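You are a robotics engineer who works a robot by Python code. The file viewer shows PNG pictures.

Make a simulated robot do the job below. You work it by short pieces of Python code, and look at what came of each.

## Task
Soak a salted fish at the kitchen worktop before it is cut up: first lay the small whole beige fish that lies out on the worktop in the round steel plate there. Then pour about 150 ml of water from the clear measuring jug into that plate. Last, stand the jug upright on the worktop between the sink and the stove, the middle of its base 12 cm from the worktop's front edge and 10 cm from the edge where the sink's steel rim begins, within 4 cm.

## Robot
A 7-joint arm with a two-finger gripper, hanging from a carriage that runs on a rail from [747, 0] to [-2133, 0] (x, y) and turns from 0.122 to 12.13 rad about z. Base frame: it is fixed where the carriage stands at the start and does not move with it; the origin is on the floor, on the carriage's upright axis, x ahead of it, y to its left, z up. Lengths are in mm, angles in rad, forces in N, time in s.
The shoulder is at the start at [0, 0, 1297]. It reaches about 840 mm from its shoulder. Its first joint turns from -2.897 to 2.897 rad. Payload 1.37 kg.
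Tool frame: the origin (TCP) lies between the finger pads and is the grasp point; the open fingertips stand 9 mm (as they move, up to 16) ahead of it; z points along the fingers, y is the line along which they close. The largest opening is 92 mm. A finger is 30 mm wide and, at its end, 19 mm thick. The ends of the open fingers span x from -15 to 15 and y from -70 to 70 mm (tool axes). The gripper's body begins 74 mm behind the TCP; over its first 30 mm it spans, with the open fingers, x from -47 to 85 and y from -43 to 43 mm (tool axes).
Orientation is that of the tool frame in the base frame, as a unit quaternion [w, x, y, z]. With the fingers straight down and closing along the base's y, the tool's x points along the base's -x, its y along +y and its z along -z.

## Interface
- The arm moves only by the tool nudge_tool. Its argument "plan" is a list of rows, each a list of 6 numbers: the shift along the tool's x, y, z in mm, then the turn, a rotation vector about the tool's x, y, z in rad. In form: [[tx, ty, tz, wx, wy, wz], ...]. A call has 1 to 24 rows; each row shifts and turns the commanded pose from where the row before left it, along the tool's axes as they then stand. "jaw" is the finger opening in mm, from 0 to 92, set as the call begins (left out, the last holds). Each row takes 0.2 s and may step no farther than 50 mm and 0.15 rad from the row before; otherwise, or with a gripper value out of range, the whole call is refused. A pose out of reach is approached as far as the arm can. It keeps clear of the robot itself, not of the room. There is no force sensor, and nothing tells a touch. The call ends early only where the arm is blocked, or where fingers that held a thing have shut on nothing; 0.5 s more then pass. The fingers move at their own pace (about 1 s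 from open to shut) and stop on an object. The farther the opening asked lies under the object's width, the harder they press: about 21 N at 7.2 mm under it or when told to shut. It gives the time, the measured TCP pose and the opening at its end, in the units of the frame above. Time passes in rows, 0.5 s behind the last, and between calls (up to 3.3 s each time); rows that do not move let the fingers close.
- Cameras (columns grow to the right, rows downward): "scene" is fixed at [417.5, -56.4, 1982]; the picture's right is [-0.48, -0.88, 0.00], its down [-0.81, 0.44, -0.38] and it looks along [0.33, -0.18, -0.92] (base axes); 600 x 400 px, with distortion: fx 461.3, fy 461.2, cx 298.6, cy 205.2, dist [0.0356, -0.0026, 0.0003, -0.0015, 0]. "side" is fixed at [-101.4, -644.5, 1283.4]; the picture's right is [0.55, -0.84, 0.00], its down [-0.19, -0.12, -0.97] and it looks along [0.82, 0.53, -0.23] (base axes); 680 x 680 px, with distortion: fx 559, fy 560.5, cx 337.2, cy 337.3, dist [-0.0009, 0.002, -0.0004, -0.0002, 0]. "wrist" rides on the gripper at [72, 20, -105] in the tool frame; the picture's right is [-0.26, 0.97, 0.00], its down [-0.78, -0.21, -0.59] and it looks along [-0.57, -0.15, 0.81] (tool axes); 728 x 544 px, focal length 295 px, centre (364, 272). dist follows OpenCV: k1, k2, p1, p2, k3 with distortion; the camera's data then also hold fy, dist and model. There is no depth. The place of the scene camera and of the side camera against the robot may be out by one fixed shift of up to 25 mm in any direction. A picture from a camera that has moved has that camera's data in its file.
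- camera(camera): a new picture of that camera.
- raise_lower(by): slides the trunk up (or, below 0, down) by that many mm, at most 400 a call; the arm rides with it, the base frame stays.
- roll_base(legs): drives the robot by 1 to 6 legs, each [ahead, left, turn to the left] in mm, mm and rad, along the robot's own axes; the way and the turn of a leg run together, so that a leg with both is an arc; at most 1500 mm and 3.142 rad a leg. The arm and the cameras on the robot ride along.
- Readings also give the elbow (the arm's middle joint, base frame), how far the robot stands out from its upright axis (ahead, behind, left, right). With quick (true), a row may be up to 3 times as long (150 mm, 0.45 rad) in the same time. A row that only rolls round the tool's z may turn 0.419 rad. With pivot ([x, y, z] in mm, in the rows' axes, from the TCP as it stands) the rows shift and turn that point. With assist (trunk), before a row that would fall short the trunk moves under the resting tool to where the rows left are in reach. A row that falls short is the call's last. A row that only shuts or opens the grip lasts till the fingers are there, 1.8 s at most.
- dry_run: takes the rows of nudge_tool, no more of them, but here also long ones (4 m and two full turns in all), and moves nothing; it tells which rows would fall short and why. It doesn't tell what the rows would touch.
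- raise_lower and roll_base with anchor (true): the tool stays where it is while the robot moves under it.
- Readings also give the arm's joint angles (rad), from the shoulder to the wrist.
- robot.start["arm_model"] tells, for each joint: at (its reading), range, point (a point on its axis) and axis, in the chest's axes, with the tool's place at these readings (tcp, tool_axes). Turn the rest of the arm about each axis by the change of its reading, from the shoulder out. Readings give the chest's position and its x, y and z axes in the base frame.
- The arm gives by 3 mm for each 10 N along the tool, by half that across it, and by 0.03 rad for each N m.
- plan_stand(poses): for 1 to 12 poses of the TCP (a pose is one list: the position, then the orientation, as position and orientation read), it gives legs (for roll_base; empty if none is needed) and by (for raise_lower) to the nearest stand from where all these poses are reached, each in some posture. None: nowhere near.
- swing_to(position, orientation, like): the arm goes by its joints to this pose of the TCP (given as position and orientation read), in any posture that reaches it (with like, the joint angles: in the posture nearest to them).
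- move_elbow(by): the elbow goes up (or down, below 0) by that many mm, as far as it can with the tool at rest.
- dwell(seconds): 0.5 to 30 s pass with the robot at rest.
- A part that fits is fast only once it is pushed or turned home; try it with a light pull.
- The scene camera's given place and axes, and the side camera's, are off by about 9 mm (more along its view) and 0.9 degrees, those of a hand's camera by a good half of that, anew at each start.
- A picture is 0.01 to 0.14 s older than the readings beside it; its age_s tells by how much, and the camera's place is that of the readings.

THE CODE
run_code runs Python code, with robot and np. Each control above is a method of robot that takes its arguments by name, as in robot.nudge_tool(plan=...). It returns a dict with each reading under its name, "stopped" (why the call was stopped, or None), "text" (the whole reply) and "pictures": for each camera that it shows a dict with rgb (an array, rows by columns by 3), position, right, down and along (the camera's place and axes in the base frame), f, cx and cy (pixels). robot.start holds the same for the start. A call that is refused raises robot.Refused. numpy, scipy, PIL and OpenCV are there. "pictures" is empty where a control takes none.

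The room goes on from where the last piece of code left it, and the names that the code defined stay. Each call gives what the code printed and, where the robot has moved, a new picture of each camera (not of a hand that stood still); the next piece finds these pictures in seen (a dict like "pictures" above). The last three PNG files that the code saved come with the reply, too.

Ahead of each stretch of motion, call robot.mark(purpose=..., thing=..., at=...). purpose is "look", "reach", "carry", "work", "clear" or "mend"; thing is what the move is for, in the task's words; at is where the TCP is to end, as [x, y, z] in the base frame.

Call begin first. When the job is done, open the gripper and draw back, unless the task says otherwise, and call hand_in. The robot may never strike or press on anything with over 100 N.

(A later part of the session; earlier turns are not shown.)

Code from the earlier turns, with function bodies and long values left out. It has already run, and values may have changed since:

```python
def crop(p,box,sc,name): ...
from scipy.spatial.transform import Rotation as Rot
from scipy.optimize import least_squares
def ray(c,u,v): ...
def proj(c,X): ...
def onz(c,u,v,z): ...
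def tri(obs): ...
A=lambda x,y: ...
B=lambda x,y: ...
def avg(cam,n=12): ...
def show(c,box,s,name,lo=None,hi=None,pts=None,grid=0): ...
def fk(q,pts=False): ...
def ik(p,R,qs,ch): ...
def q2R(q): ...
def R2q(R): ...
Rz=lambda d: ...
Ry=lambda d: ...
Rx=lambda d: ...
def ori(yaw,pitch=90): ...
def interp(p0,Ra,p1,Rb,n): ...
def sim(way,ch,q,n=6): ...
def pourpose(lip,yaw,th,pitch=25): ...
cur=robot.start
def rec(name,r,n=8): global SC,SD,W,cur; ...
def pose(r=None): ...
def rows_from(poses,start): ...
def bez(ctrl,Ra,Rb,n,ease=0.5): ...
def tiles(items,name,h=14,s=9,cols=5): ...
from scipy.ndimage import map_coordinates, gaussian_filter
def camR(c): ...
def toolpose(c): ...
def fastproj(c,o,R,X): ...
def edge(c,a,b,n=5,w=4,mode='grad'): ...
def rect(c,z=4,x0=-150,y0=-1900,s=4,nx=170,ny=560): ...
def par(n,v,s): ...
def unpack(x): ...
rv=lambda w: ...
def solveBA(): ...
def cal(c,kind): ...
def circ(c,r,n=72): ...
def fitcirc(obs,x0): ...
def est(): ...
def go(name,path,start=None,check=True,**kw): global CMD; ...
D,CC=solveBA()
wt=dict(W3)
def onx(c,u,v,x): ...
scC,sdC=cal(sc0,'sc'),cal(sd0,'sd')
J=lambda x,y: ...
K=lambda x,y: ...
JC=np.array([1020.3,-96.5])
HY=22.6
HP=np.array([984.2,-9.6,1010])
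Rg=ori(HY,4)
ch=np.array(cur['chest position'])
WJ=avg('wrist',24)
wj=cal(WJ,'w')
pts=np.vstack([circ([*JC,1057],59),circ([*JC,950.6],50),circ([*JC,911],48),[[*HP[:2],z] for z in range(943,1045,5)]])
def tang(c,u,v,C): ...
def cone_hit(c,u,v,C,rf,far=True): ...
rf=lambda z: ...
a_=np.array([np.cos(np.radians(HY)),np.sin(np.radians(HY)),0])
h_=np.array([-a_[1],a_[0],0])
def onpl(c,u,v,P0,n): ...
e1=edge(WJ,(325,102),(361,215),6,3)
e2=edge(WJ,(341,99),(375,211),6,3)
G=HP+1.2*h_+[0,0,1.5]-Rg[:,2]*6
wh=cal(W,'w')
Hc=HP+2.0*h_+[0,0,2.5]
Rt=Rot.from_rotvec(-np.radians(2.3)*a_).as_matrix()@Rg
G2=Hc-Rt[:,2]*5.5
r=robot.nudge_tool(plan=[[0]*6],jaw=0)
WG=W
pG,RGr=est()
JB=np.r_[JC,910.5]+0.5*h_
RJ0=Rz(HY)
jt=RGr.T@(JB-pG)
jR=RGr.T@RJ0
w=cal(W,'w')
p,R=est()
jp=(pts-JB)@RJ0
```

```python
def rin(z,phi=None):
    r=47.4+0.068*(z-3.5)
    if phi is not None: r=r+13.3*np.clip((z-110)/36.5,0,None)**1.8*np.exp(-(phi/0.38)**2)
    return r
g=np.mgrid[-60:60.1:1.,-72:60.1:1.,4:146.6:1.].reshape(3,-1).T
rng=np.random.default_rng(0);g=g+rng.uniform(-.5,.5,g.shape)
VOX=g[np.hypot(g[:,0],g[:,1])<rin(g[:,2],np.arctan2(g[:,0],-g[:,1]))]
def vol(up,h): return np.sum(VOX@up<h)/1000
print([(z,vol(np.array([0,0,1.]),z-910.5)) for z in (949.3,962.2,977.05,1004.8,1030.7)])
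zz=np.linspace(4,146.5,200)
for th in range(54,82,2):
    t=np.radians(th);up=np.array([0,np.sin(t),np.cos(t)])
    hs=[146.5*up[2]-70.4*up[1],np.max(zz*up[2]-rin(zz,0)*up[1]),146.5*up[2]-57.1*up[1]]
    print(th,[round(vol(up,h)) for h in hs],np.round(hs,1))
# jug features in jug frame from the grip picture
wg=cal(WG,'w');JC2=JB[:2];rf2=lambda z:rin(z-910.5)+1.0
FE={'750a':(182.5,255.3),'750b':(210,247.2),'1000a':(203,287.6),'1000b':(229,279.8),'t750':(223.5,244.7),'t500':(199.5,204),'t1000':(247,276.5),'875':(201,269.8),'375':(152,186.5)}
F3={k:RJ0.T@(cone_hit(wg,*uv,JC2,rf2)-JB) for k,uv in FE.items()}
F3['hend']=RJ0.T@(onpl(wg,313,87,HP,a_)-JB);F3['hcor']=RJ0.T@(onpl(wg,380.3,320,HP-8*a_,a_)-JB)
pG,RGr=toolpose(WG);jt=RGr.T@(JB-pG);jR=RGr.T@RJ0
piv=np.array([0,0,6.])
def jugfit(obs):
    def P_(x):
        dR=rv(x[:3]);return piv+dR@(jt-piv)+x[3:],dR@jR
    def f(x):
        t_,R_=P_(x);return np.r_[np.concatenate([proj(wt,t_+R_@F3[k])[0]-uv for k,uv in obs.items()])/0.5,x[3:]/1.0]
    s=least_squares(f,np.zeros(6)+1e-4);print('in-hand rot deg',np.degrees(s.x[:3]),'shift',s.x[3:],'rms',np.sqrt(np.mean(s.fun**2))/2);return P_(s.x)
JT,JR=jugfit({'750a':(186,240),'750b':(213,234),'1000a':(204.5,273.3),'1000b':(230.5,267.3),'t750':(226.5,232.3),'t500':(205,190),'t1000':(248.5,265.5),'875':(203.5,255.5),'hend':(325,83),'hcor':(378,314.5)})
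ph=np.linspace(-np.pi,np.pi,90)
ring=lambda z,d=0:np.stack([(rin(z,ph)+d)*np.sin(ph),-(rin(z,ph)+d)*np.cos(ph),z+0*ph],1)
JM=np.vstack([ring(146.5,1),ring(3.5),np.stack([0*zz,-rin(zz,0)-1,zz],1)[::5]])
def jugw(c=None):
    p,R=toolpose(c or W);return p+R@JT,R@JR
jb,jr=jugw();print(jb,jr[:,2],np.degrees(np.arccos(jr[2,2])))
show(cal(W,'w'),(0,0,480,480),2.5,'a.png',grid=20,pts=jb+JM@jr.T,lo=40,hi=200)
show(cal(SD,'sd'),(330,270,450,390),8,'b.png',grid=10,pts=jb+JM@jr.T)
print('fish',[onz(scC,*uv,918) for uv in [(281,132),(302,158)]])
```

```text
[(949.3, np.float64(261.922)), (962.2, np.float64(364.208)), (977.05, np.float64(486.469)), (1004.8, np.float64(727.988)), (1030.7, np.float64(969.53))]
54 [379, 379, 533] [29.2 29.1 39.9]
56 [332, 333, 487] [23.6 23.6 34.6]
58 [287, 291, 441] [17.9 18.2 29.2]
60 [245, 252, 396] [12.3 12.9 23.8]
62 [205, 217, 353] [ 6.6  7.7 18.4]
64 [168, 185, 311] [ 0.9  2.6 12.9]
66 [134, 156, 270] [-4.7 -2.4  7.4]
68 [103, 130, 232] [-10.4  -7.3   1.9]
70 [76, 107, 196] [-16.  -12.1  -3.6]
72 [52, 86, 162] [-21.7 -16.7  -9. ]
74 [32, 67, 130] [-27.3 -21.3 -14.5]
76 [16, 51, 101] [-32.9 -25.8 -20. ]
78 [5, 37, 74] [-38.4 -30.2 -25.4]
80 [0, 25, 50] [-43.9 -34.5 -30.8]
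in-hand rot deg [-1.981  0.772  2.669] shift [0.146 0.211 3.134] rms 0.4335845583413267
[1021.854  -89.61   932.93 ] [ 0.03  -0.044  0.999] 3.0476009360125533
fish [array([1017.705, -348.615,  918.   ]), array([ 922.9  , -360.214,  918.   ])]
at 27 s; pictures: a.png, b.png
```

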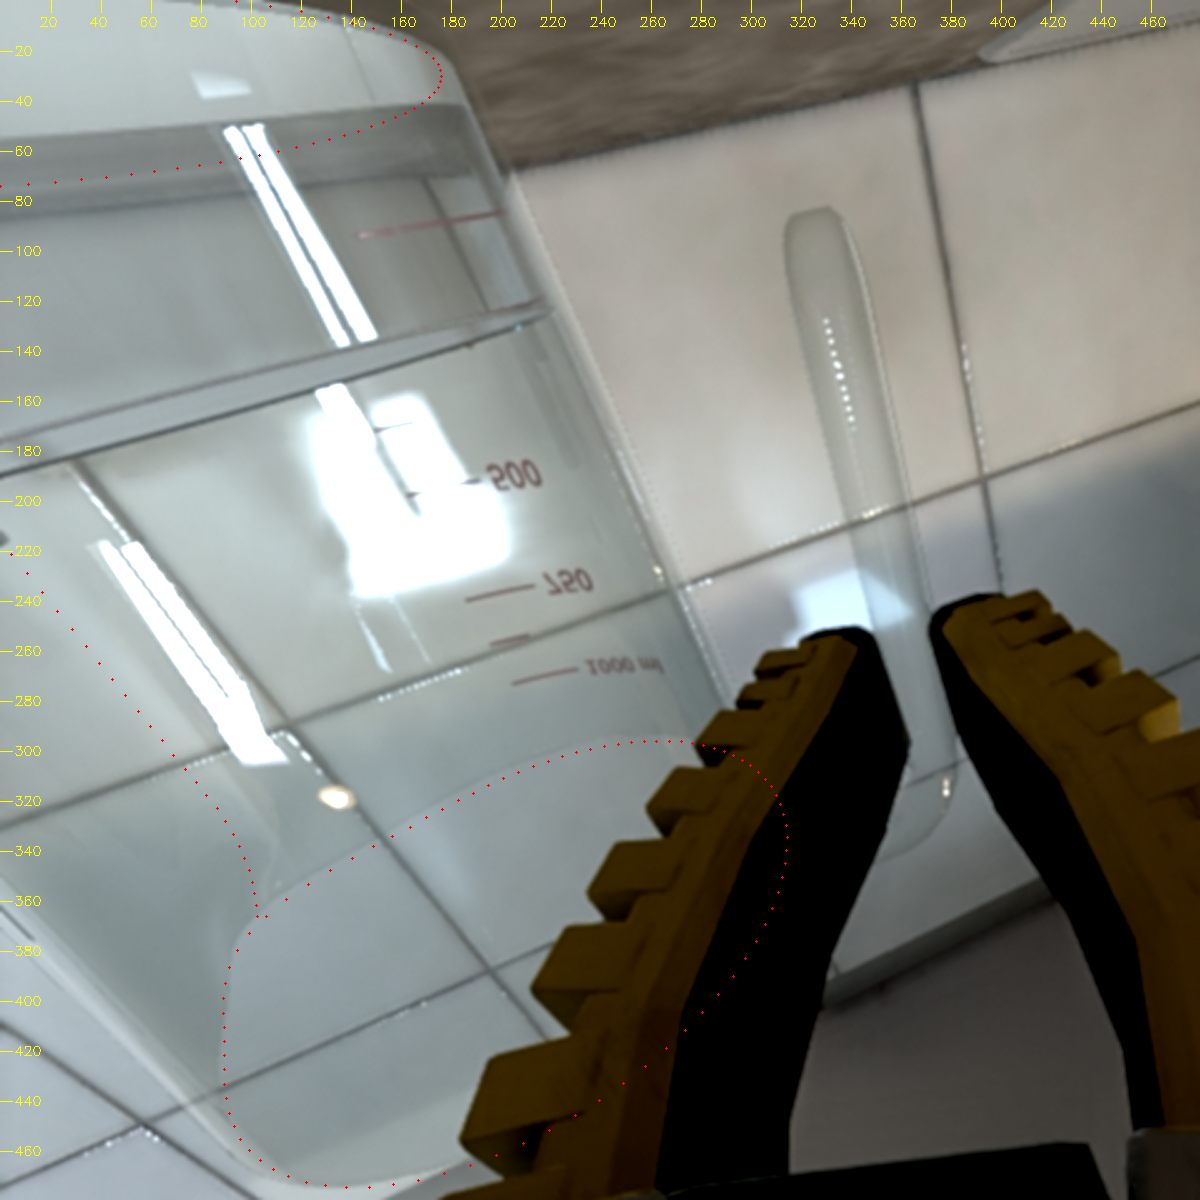

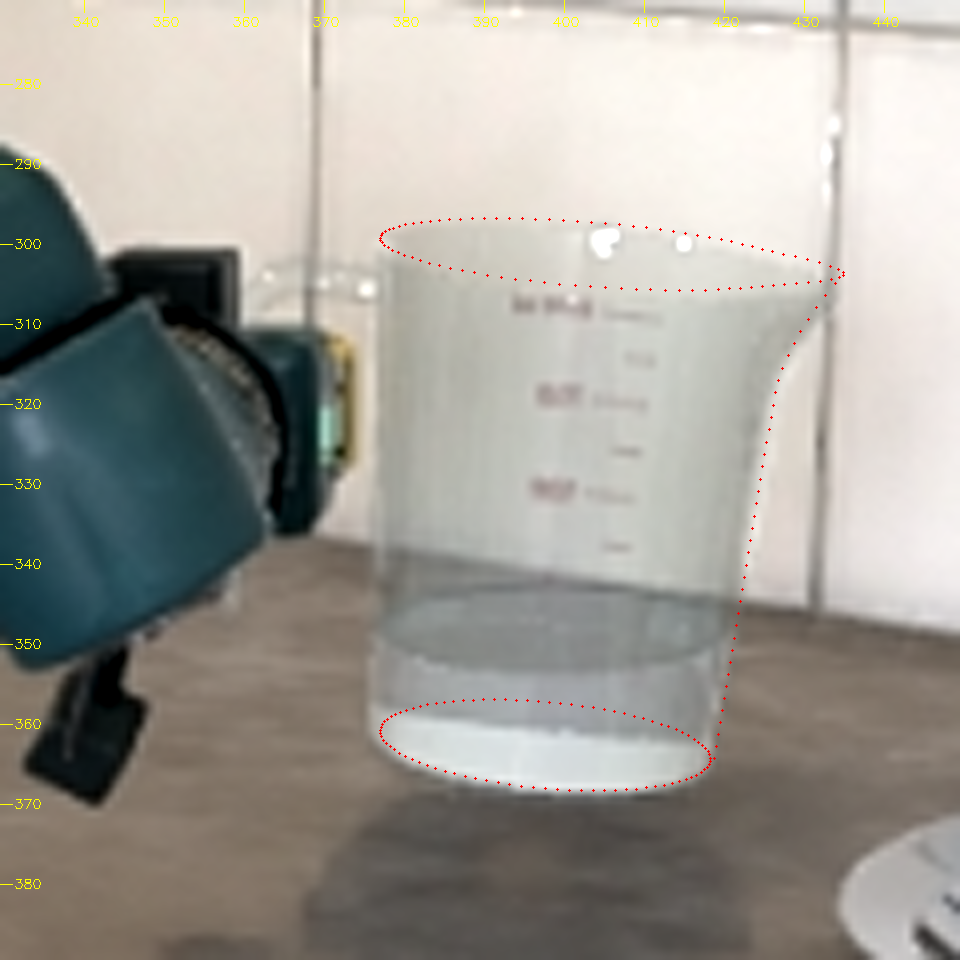

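```python
def rin(z,phi=None):
    r=48.1+0.069*(z-3.5)
    if phi is not None: r=r+12.3*np.clip((z-110)/36.5,0,None)**1.6*np.exp(-(phi/0.38)**2)
    return r
VOX=g[np.hypot(g[:,0],g[:,1])<rin(g[:,2],np.arctan2(g[:,0],-g[:,1]))]
print([(z,round(vol(np.array([0,0,1.]),z-910.5))) for z in (949.3,962.2,977.05,1004.8,1030.7)])
JM=np.vstack([ring(146.5,.5),ring(3.5),np.stack([0*zz,-rin(zz,0)-.5,zz],1)[::5]])
def prof(c,P_,t,w,L=6):
    nn=np.array([-t[1],t[0]]);ss=np.arange(-w,w+.01,.2);G=P_+ss[:,None,None]*nn+np.arange(-L,L+1)[None,:,None]*t
    if 'lg' not in c: c['lg']=np.log(c['f32'].mean(2)+5)
    pr=np.median(np.gradient(gaussian_filter(map_coordinates(c['lg'],[G[...,1],G[...,0]],order=1,mode='nearest'),(3,0),mode='nearest'),axis=0),axis=1)
    return ss,pr,nn
def tangpt(c,u,v):
    o,r=ray(c,u,v);return o+r*((JC2-o[:2])@r[:2]/(r[:2]@r[:2]))
ED=[]
def addedge(poly,f3,w=2.5):
    poly=np.array(poly,float)
    for a,b in zip(poly[:-1],poly[1:]):
        t=(b-a)/np.linalg.norm(b-a);P_=(a+b)/2;ss,pr,nn=prof(WG,P_,t,w);i=np.argmax(np.abs(pr));P_=P_+ss[i]*nn
        ED.append((RJ0.T@(f3(*P_)-JB),RJ0.T@(f3(*(P_+t))-JB),np.sign(pr[i])))
rimf=lambda u,v:onz(wg,u,v,1057);hf=lambda u,v:onpl(wg,u,v,HP,a_)
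addedge([(270,304),(250,306),(230,311),(210,320),(190,331),(170,343),(150,356),(130,368),(115,378)],rimf)
addedge([(97,408),(95,425),(93.5,442),(92.5,460)],rimf)
addedge([(303,110),(309,133),(317,160),(325,186),(332,208)],hf);addedge([(333,112),(340,136),(347,162),(354,187),(360,208),(368,238)],hf)
addedge([(308,88.5),(318,86)],hf);addedge([(352,348),(363,344.5),(373,337.5),(380,328)],hf)
addedge([(176,58),(186,80)],lambda u,v:tangpt(wg,u,v));addedge([(222,156),(238,185),(252,211)],lambda u,v:tangpt(wg,u,v),3)
def red(c):
    f=c['f32'];x=np.log(f[...,0]+5)-np.log(f[...,1]+5);return gaussian_filter(x,.8)-gaussian_filter(x,5)
rG=red(WG);PATCH=[]
for (u,v,hu,hv) in [(223.5,244.7,13,8),(247,276.5,18,7),(196,251,17,7),(216,284,16,7),(201,269.8,11,6),(202,203,11,8)]:
    uu,vv=np.meshgrid(np.arange(-hu,hu+1)+u,np.arange(-hv,hv+1)+v);X=np.array([RJ0.T@(cone_hit(wg,a,b,JC2,rf2)-JB) for a,b in zip(uu.ravel(),vv.ravel())])
    t=map_coordinates(rG,[vv.ravel(),uu.ravel()],order=1);t-=t.mean();PATCH.append((X,t/np.linalg.norm(t)))
def track(c,x0,ws=(6,3,2)):
    rc=red(c);x=np.array(x0,float)
    def P_(x):
        dR=rv(x[:3]);return piv+dR@(jt-piv)+x[3:],dR@jR
    pj=lambda x,X:fastproj(wt,CC[2],CC[3],P_(x)[0]+np.atleast_2d(X)@P_(x)[1].T)
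    for w_ in ws:
        O=[];E=[]
        for X,t in PATCH:
            uv=pj(x,X);best=(-1,0,0)
            for du in np.linspace(-w_,w_,21):
                for dv in np.linspace(-w_,w_,21):
                    s=map_coordinates(rc,[uv[:,1]+dv,uv[:,0]+du],order=1);s-=s.mean();best=max(best,(s@t/np.linalg.norm(s),du,dv))
            m=len(X)//2
            if best[0]>.55:O.append((X[m],uv[m]+best[1:]))
        for X,X2,sg in ED:
            a,b=pj(x,X)[0],pj(x,X2)[0];t=(b-a)/np.linalg.norm(b-a);ss,pr,nn=prof(c,a,t,w_);i=np.argmax(pr*sg)
            if 0<i<len(ss)-1 and pr[i]*sg>0.001:E.append((X,a+ss[i]*nn,nn))
        f=lambda x:np.r_[np.ravel([(pj(x,X)[0]-uv)/.3 for X,uv in O]),[(pj(x,X)[0]-uv)@nn/.5 for X,uv,nn in E],x[3:]/4]
        s=least_squares(f,x,loss='cauchy',x_scale=[.01]*3+[1]*3);x=s.x
    print('patches',len(O),'edges',len(E),'rot',np.degrees(x[:3]),'shift',x[3:],'med',np.median(np.abs(s.fun)))
    return x,*P_(x)
_=track(WG,np.zeros(6))
XJ,JT,JR=track(W,np.r_[np.radians([-1.5,.5,2.9]),0,0,2])
jb,jr=jugw();print(jb,jr[:,2])
show(cal(W,'w'),(0,0,480,480),2.5,'a.png',grid=20,pts=jb+np.array([e[0] for e in ED])@jr.T,lo=40,hi=200)
```

```text
[(949.3, 270), (962.2, 375), (977.05, 501), (1004.8, 750), (1030.7, 998)]
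patches 6 edges 27 rot [-0.001  0.046  0.002] shift [-0.012  0.029 -0.056] med 0.021209344651111642
patches 6 edges 27 rot [-2.935  0.3    3.072] shift [ 0.275 -0.056  0.465] med 0.2520366851928177
[1021.238  -89.123  932.266] [ 0.027 -0.054  0.998]
at 27 s; pictures: a.png
```

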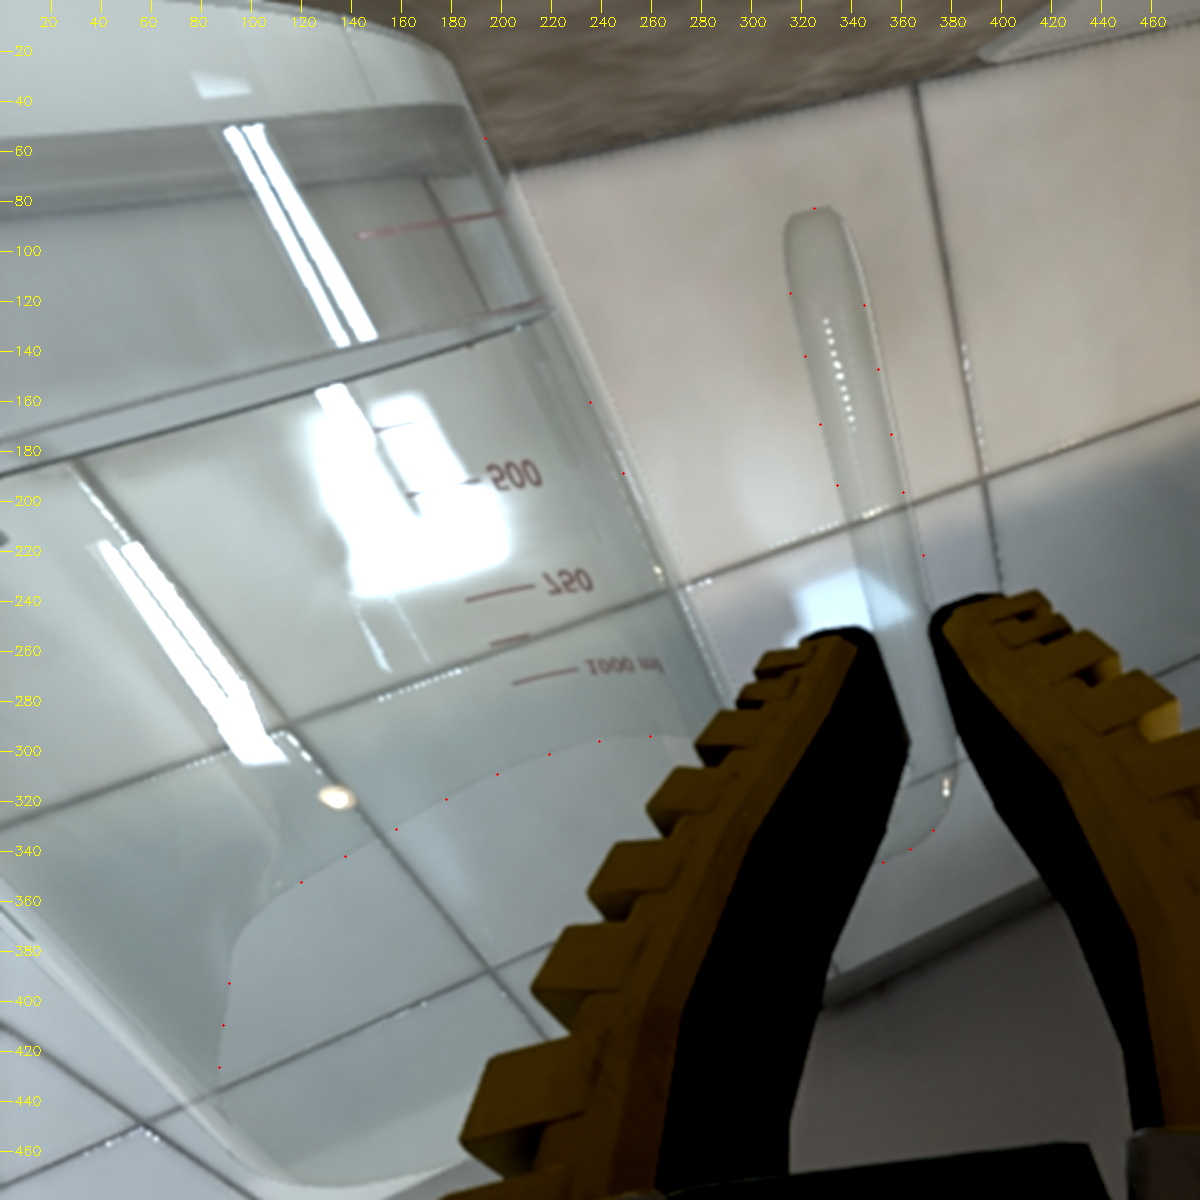

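```python
LIP=np.array([0,-70.4,146.5])
SURF=np.vstack([ring(z,1.2) for z in np.linspace(0,146.5,20)])
def tool_for(lip,Rj):
    R=Rj@JR.T;return np.array(lip)-Rj@LIP-R@JT,R
def clear(pp,RR):
    X=pp+(JT+SURF@JR.T)@RR.T;d=np.hypot(X[:,0]-971,X[:,1]+339)
    return round(X[:,2].min()-910.5),round(np.min(np.hypot(np.clip(d-125,0,None),np.clip(X[:,2]-939,0,None))))
def state():
    p,R=est();jb,jr=p+R@JT,R@JR;up=jr[2]
    return jb+jr@LIP,jr,np.degrees(np.arctan2(up[1],up[2])),np.degrees(np.arcsin(up[0]))
lip0,jr0,th0,_=state();print(lip0,th0)
JY=24.5;L1=np.array([965,-297,996.])
lp=bez([lip0,(lip0+L1)/2+[0,0,14],L1],jr0,Rz(JY)@Rx(58),20,0.85)
path=[tool_for(*x) for x in lp]
q=np.array(cur['joint angles'])
for pp,RR in path[1::2]:
    q,e=ik(pp,RR,q,ch);print(np.round(pp),np.round(q,2),round(e,1),clear(pp,RR))
assert min(min(clear(*x)) for x in path)>=14
robot.mark(purpose='carry',thing='clear measuring jug',at=[round(float(x)) for x in path[-1][0]])
go('tilt58',path)
show(W,(0,0,480,544),2.5,'a.png',grid=20)
show(SD,(380,250,580,430),6,'b.png',grid=10)
```

```text
[1055.529 -159.867 1074.648] 3.487267645862201
[ 975.  -13. 1043.] [ 0.29 -0.86  1.11  1.63  1.12 -0.77 -1.05] 0.0 (19, 79)
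[ 970.  -19. 1048.] [ 0.32 -0.88  1.13  1.65  1.13 -0.81 -1.  ] 0.0 (18, 75)
[ 960.  -32. 1058.] [ 0.39 -0.91  1.16  1.67  1.16 -0.89 -0.91] 0.0 (16, 69)
[ 947.  -54. 1073.] [ 0.5  -0.93  1.2   1.68  1.2  -1.01 -0.78] 0.0 (15, 59)
[ 933.  -83. 1088.] [ 0.65 -0.91  1.26  1.66  1.26 -1.16 -0.61] 0.0 (16, 47)
[ 922. -117. 1100.] [ 0.78 -0.85  1.3   1.59  1.33 -1.3  -0.44] 0.0 (18, 37)
[ 914. -148. 1108.] [ 0.88 -0.77  1.33  1.5   1.38 -1.4  -0.3 ] 0.0 (21, 29)
[ 910. -169. 1112.] [ 0.95 -0.71  1.34  1.43  1.41 -1.46 -0.21] 0.0 (24, 25)
[ 908. -181. 1113.] [ 0.97 -0.67  1.35  1.39  1.43 -1.48 -0.16] 0.0 (25, 23)
[ 907. -185. 1114.] [ 0.98 -0.65  1.35  1.37  1.44 -1.49 -0.15] 0.0 (26, 22)
time: 31.0
position: [905.9, -183.9, 1112.8]
orientation: [0.527, 0.168, 0.715, 0.427]
grip_width: 2.7
joint angles: [0.991, -0.62, 1.279, 1.436, 1.429, -1.492, -0.122]
elbow: [545.7, -24.7, 1065.3]
joints allow a turn about the tool's z of: [3.142, -2.967]
trunk travel left (down, up): [-336.0, 324.0]
robot x, y, heading: [528.7, 0.3, 0.012]
stands out: [399.0, 128.0, 160.0, 338.0]
chest position: [528.6, 0.5, 1297.0]
chest axes: [[0.9999, 0.0104, -0.0002], [-0.0104, 0.9999, 0.0001], [0.0002, -0.0001, 1.0]]
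at 32 s; pictures: scene, wrist, side, a.png, b.png
```

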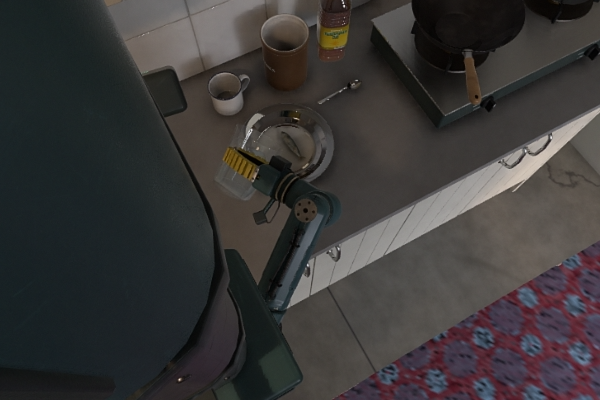

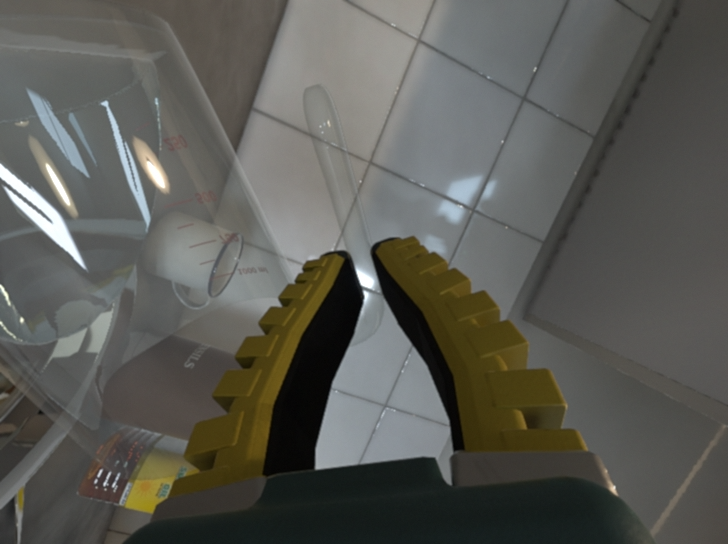

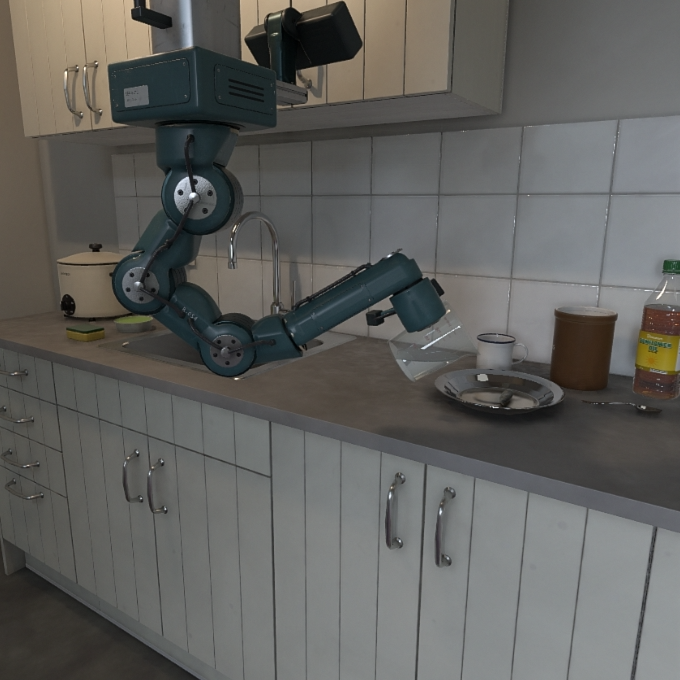

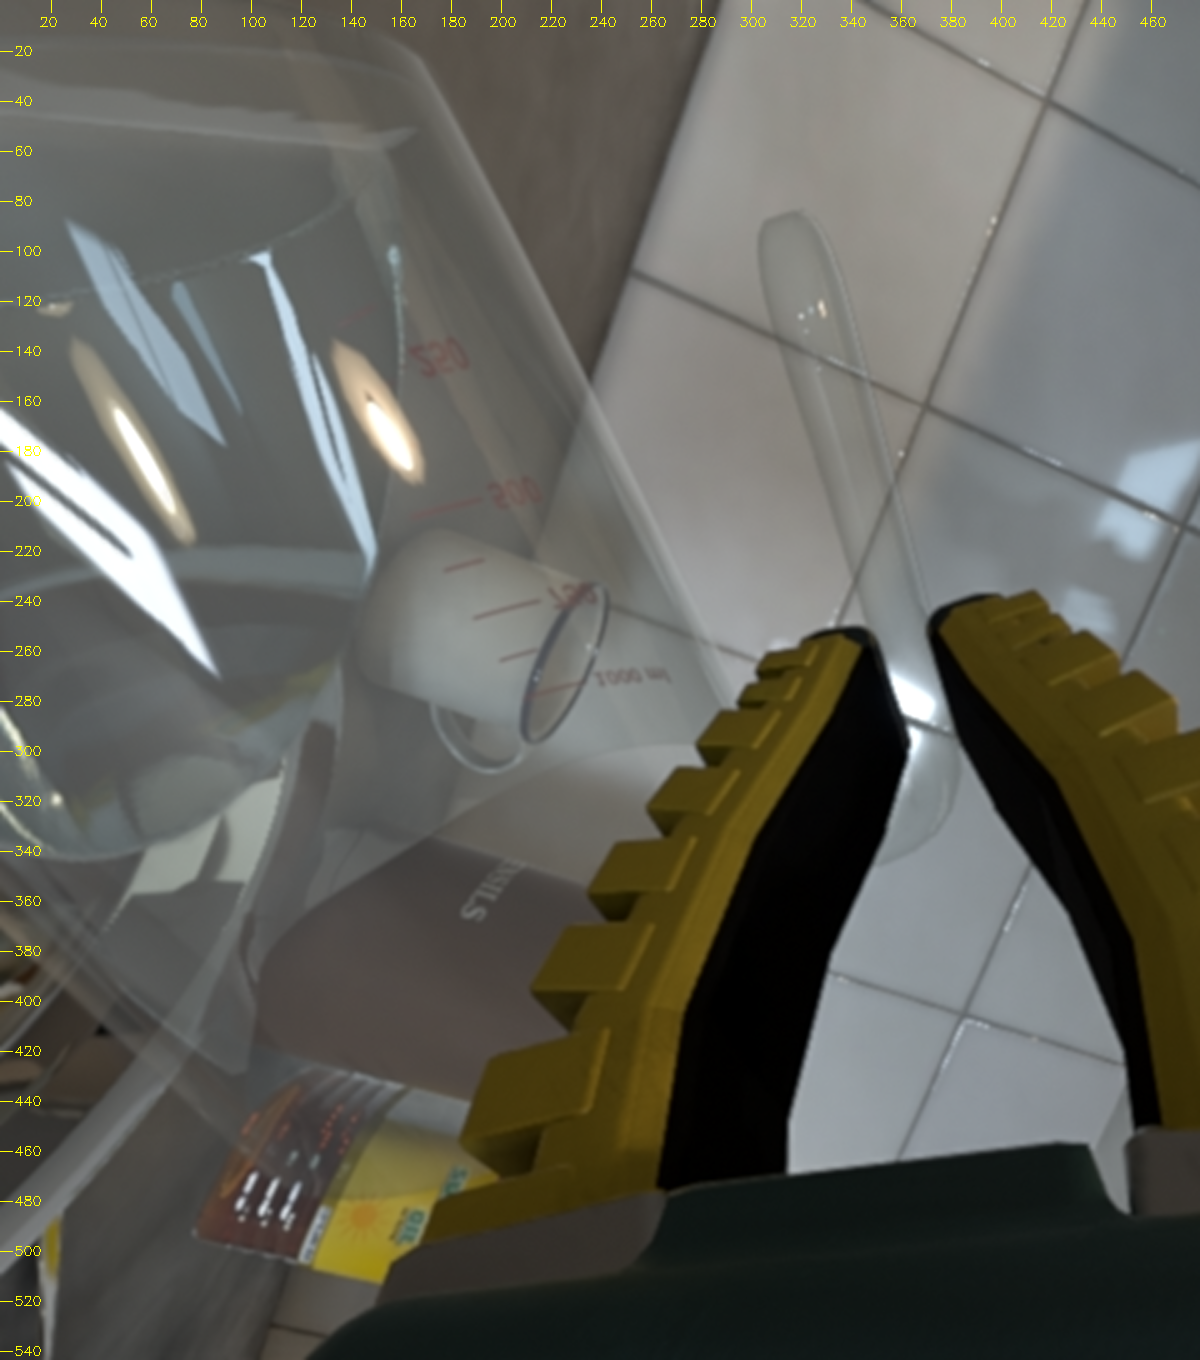

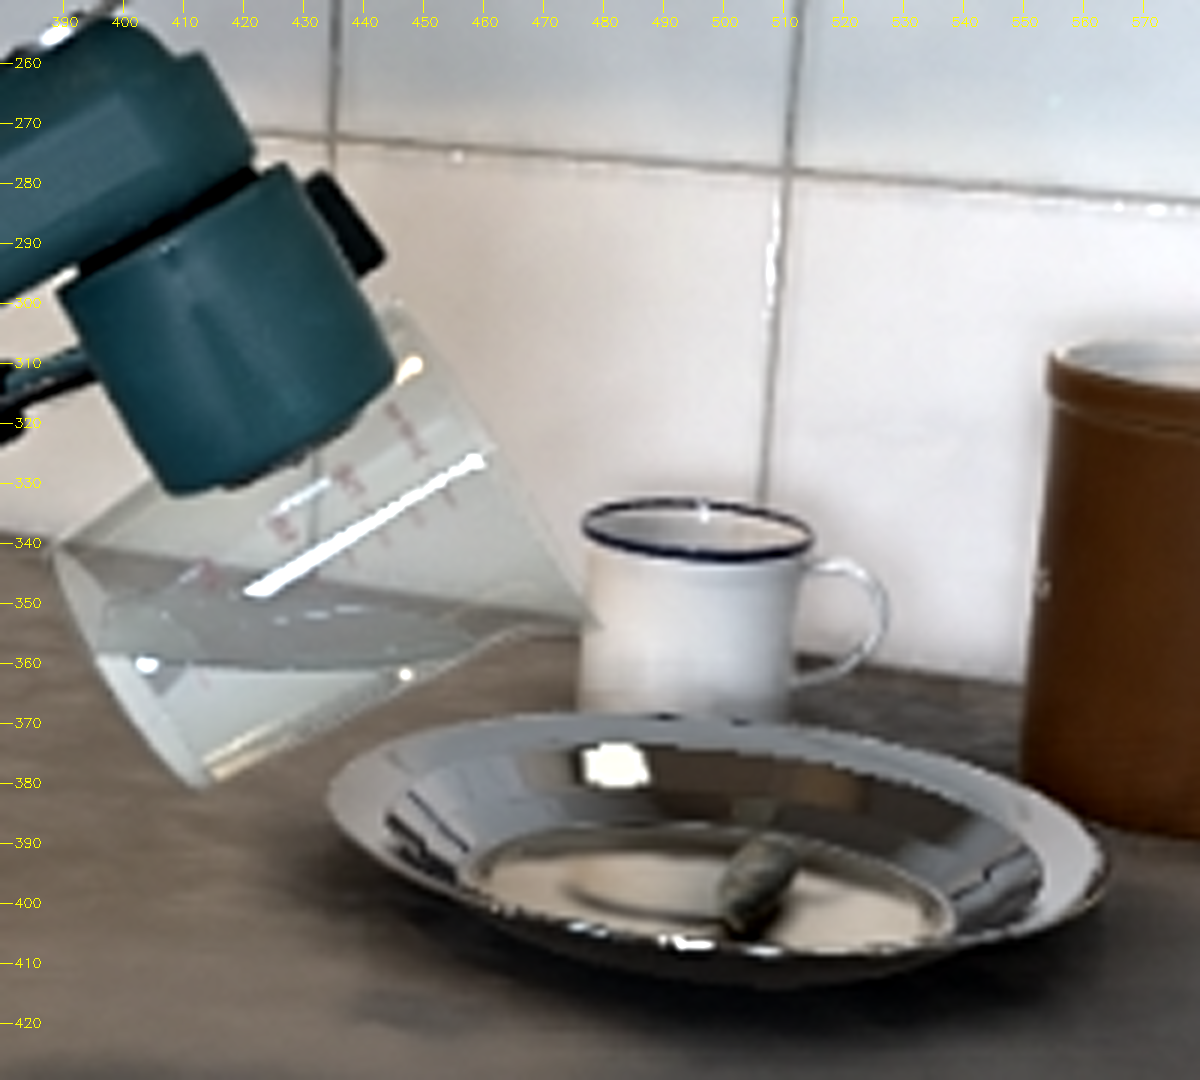

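```python
XJ,JT,JR=track(W,np.r_[np.radians([-4.5,.3,0.3]),0,0,.5],(8,4,2))
print(state())
def waterline(up,h):
    out=[]
    for f in np.linspace(-np.pi,np.pi,241):
        r=rin(zz,f);X=np.stack([r*np.sin(f),-r*np.cos(f),zz],1);d=X@up-h
        if d[0]<0 and d.max()>0:
            i=np.argmax(d>0);out.append(X[i-1]+(X[i]-X[i-1])*(-d[i-1])/(d[i]-d[i-1]))
    return np.array(out)
def hfor(up,V): return np.sort(VOX@up)[int(V*1000)]
def gauge(c,uvs,far=True):
    jb,jr=jugw();up=jr[2];out=[]
    for uv in uvs:
        o,r=ray(c,*uv);X=(o+np.arange(30,1400,.1)[:,None]*r-jb)@jr
        ins=np.nonzero(np.hypot(X[:,0],X[:,1])<rin(np.clip(X[:,2],0,147),np.arctan2(X[:,0],-X[:,1])))[0]
        Y=X[ins[-1 if far else 0]];out.append(round(vol(up,Y@up)))
    return out
def over(Vs):
    jb,jr=jugw();up=jr[2];X=np.vstack([ring(146.5,.5)]+[waterline(up,hfor(up,V))[::3] for V in Vs if len(waterline(up,hfor(up,V)))])
    show(cal(W,'w'),(0,40,300,440),3.5,'a.png',grid=20,pts=jb+X@jr.T,lo=55,hi=125)
    show(cal(SD,'sd'),(380,295,510,400),9,'b.png',grid=10,pts=jb+X@jr.T)
over([270])
print(gauge(cal(W,'w'),[(159.5,120),(160.5,140),(151,220),(136,262),(113,303),(60,337),(30,343)]))
W58,SD58,SC58=W,SD,SC
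```

```text
patches 5 edges 20 rot [-2.393  1.672 -0.158] shift [0.467 0.434 0.498] med 0.5910678952921675
(array([ 967.579, -301.364, 1003.718]), array([[ 0.904, -0.234,  0.358],
       [ 0.428,  0.533, -0.73 ],
       [-0.02 ,  0.813,  0.582]]), np.float64(54.420061500404195), np.float64(-1.1262971546958915))
[275, 277, 265, 255, 252, 232, 230]
at 32 s; pictures: a.png, b.png
```

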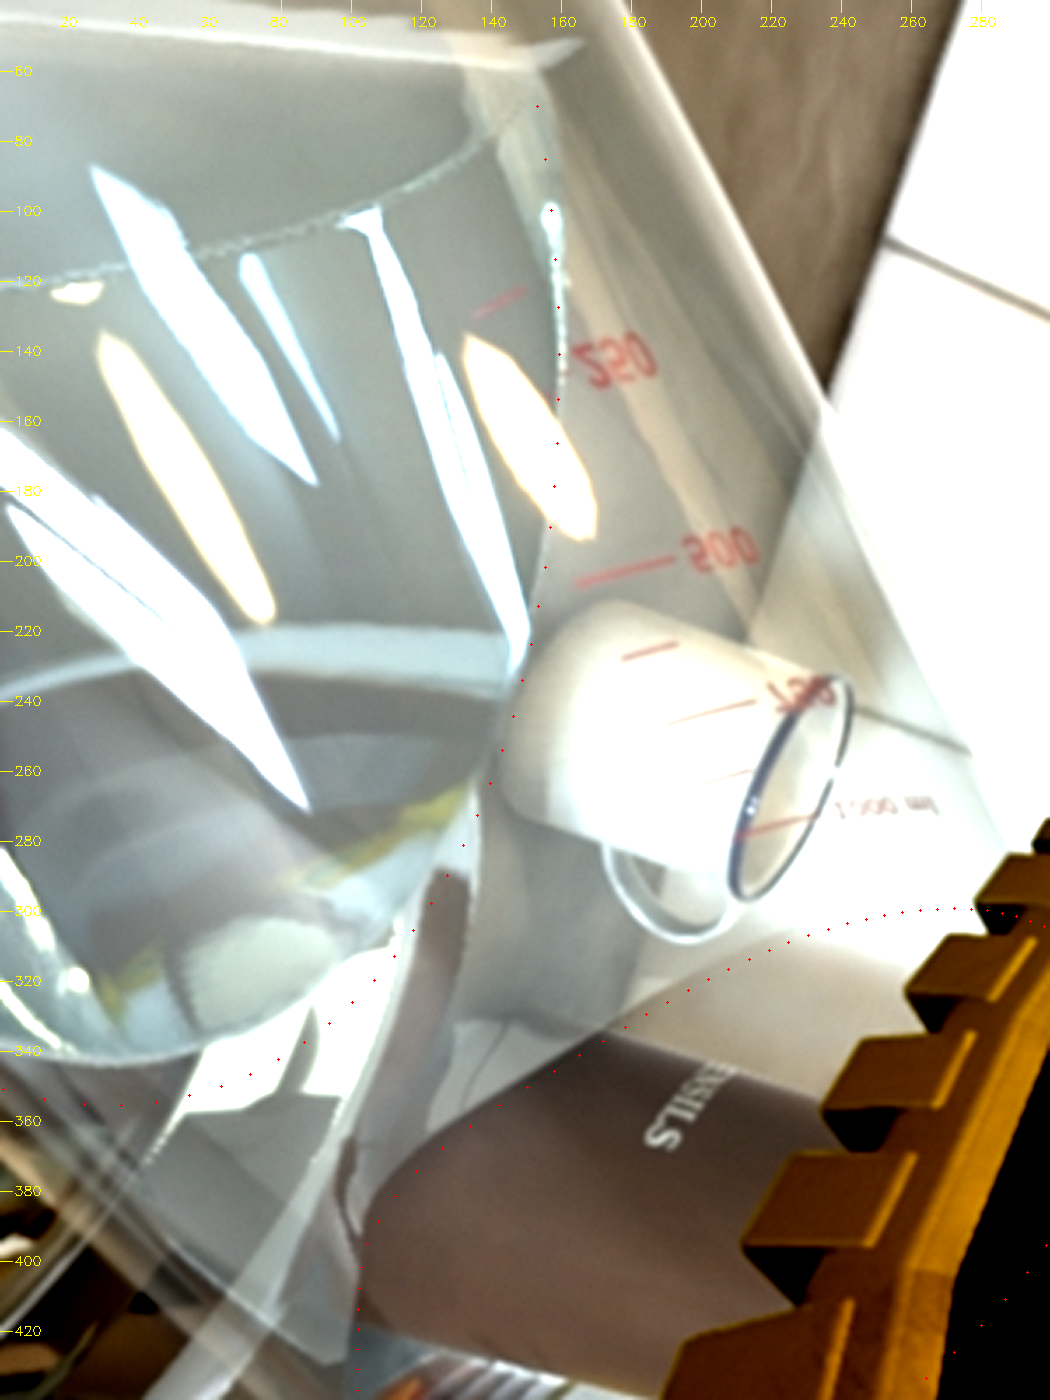

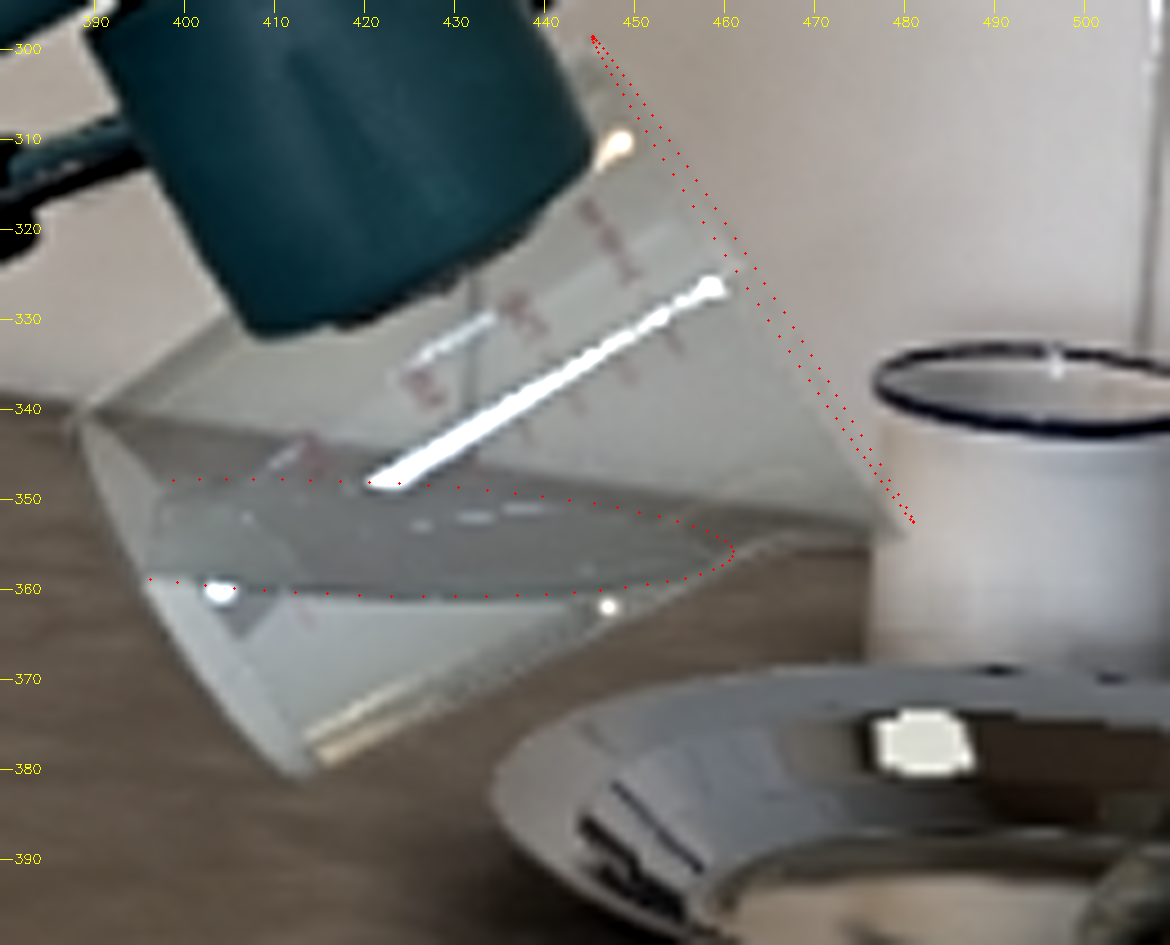

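```python
ED0=list(ED)
ED=[(a,b,-s if i<11 or i>=24 else s) for i,(a,b,s) in enumerate(ED0)]
XJ,JT,JR=track(W,np.r_[np.radians([-4.5,.3,0.3]),0,0,.5],(6,4,2.5,2))
print(state())
over([270])
print(gauge(cal(W,'w'),[(159.5,120),(160.5,140),(151,220),(136,262),(113,303),(60,337),(30,343)]))
jb,jr=jugw()
show(cal(W,'w'),(60,30,400,480),3,'c.png',grid=20,pts=jb+np.array([e[0] for e in ED]+list(F3.values()))@jr.T)
```

```text
patches 5 edges 22 rot [-2.787  0.211  0.562] shift [ 0.534 -0.175  0.492] med 0.5875842485871393
(array([ 967.127, -300.431, 1001.559]), array([[ 0.911, -0.237,  0.338],
       [ 0.412,  0.521, -0.748],
       [ 0.001,  0.82 ,  0.572]]), np.float64(55.12163991954602), np.float64(0.05070700308298751))
[265, 270, 267, 259, 256, 236, 236]
at 32 s; pictures: a.png, b.png, c.png
```

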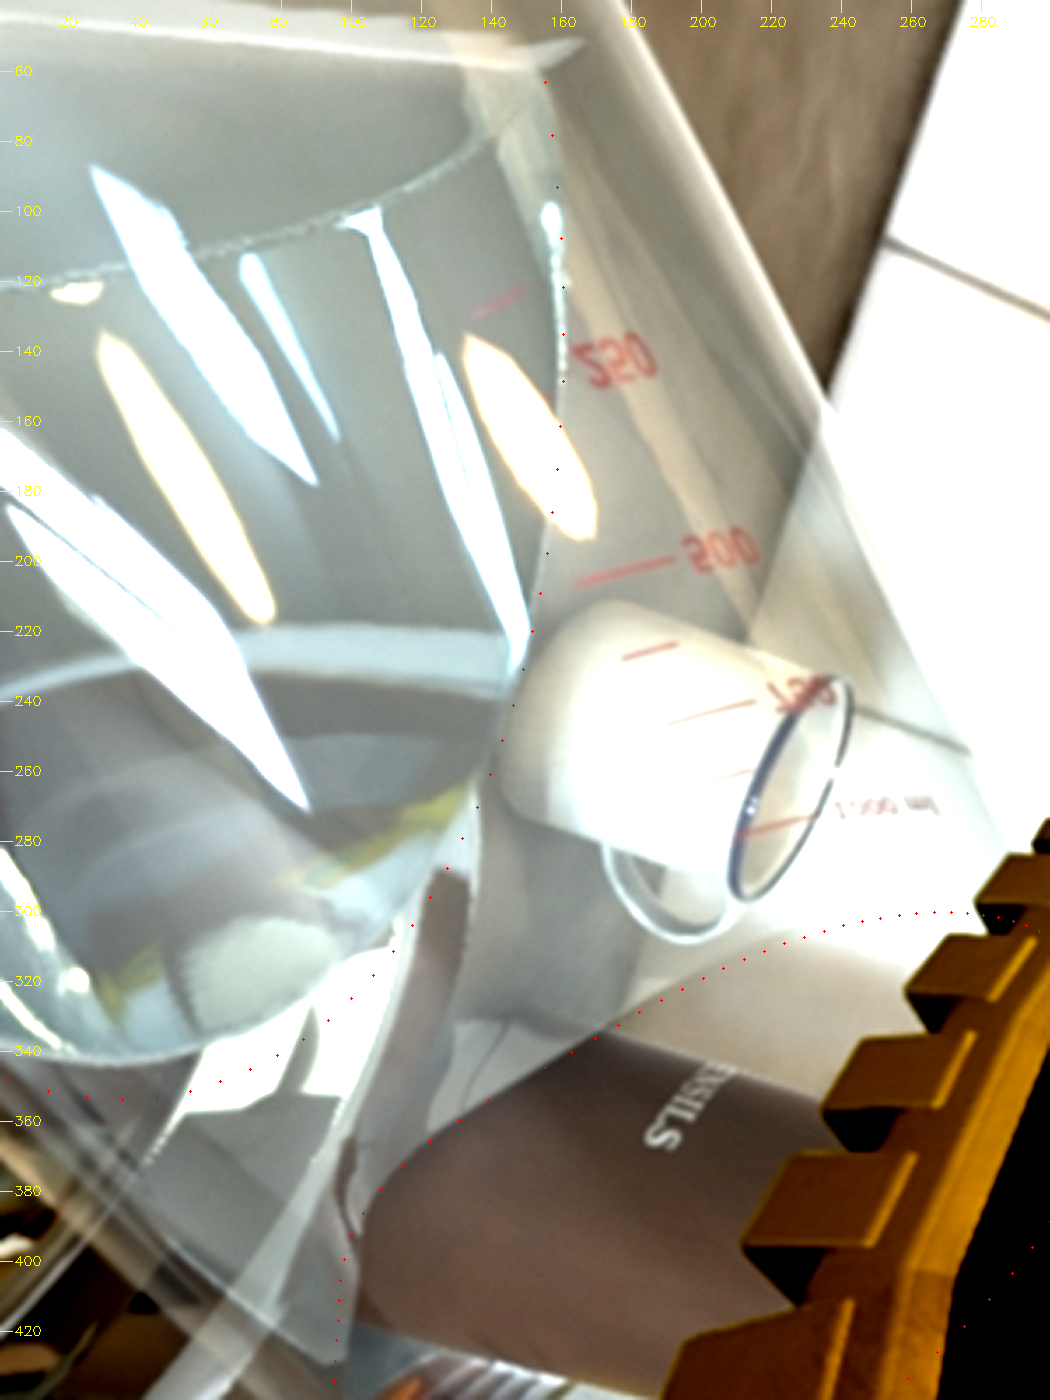

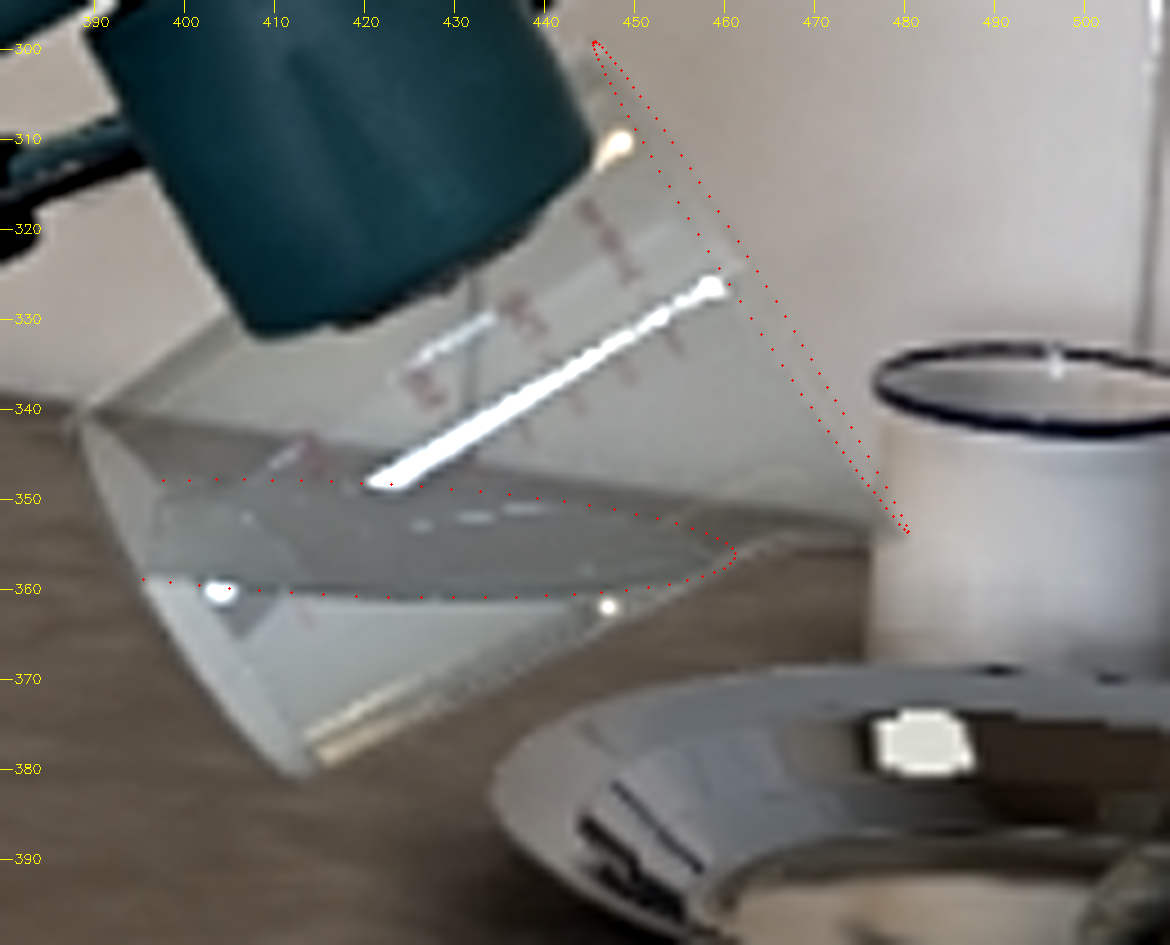

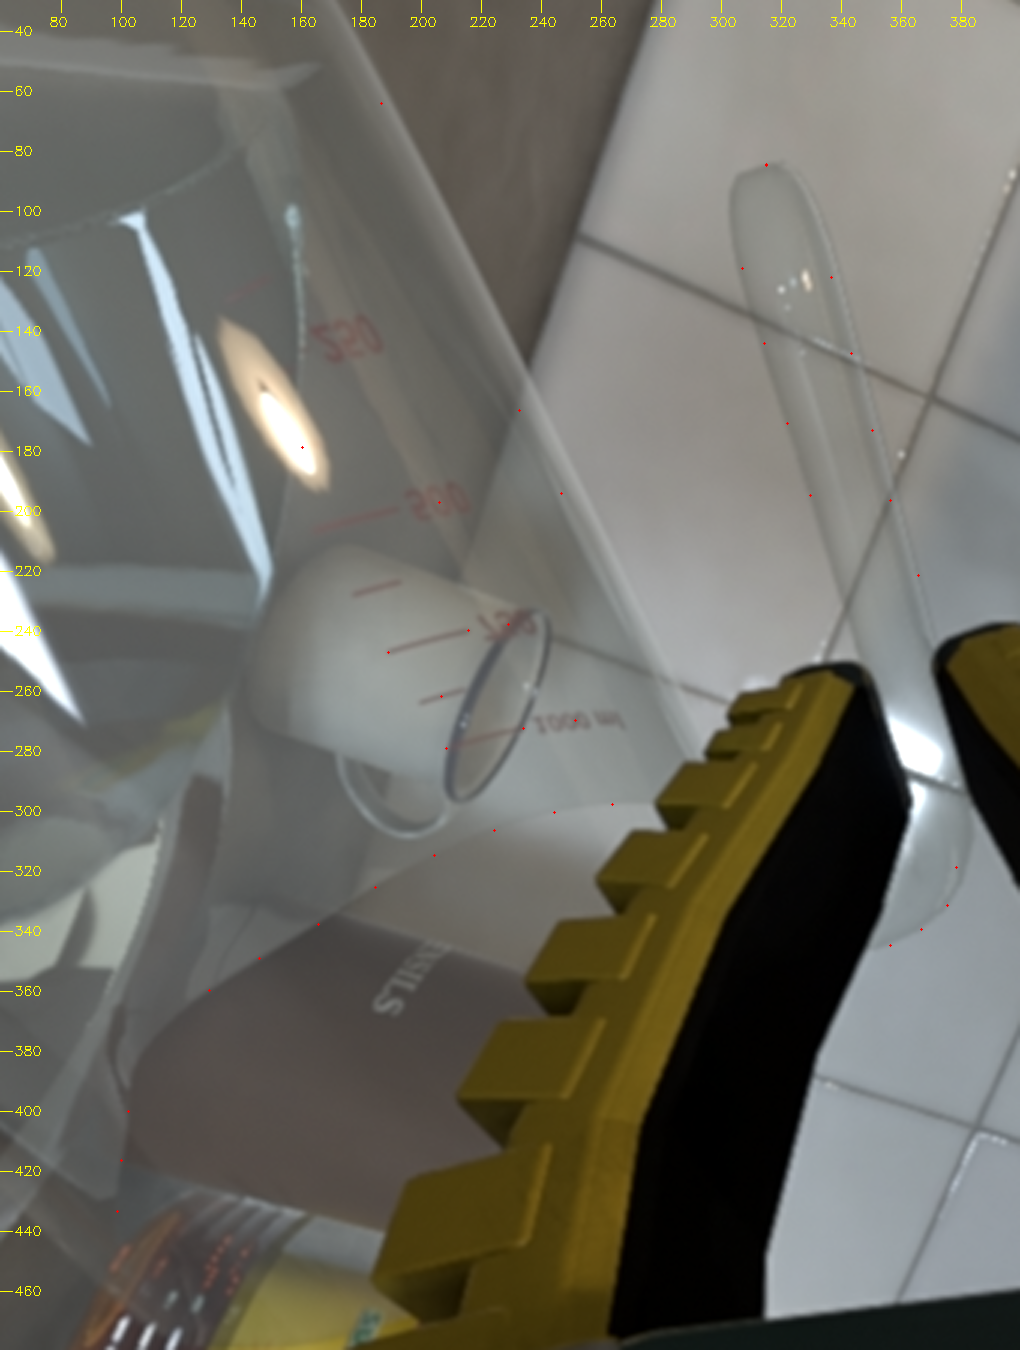

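```python
def tilt(name,th,lip,n,hold=0,ease=0.5):
    lip0,jr0,th0,_=state()
    path=[tool_for(*x) for x in bez([lip0,lip],jr0,Rz(JY)@Rx(th),n,ease)]
    path+= [path[-1]]*hold
    print('clear',[clear(*x) for x in path[::3]]);assert min(min(clear(*x)) for x in path)>=12
    robot.mark(purpose='work',thing='water from the clear measuring jug into the steel plate',at=[round(float(x)) for x in path[-1][0]])
    return go(name,path)
r=tilt('t64',64,[967,-301,986],10,3)
XJ,JT,JR=track(W,XJ,(6,4,2.5,2));print(state())
over([270,220,170])
show(r['pictures']['side'],(380,280,580,430),6,'c.png',grid=10)
```

```text
clear [(25, 20), (27, 21), (29, 21), (30, 22), (30, 22)]
time: 34.8
position: [912.5, -202.5, 1117.5]
orientation: [0.49, 0.217, 0.702, 0.47]
grip_width: 2.7
joint angles: [1.007, -0.524, 1.283, 1.33, 1.45, -1.517, 0.019]
elbow: [556.5, -45.8, 1074.4]
joints allow a turn about the tool's z of: [3.142, -3.142]
trunk travel left (down, up): [-336.0, 324.0]
robot x, y, heading: [528.7, 0.3, 0.012]
stands out: [406.0, 120.0, 150.0, 360.0]
chest position: [528.6, 0.5, 1297.0]
chest axes: [[0.9999, 0.0104, -0.0002], [-0.0104, 0.9999, 0.0001], [0.0002, -0.0001, 1.0]]
patches 5 edges 23 rot [-2.48   0.11   0.401] shift [ 0.542 -0.248  0.68 ] med 0.5147949183237681
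(array([ 965.699, -303.131,  987.483]), array([[ 0.911, -0.178,  0.371],
       [ 0.412,  0.407, -0.816],
       [-0.006,  0.896,  0.444]]), np.float64(63.654249077482696), np.float64(-0.340740552031765))
Traceback (most recent call last):
  File "code30", line 12, in <module>
    show(r['pictures']['side'],(380,280,580,430),6,'c.png',grid=10)
         ~~~~~~~~~~~~~^^^^^^^^
KeyError: 'side'
at 38 s; pictures: scene, wrist, side, a.png, b.png
```

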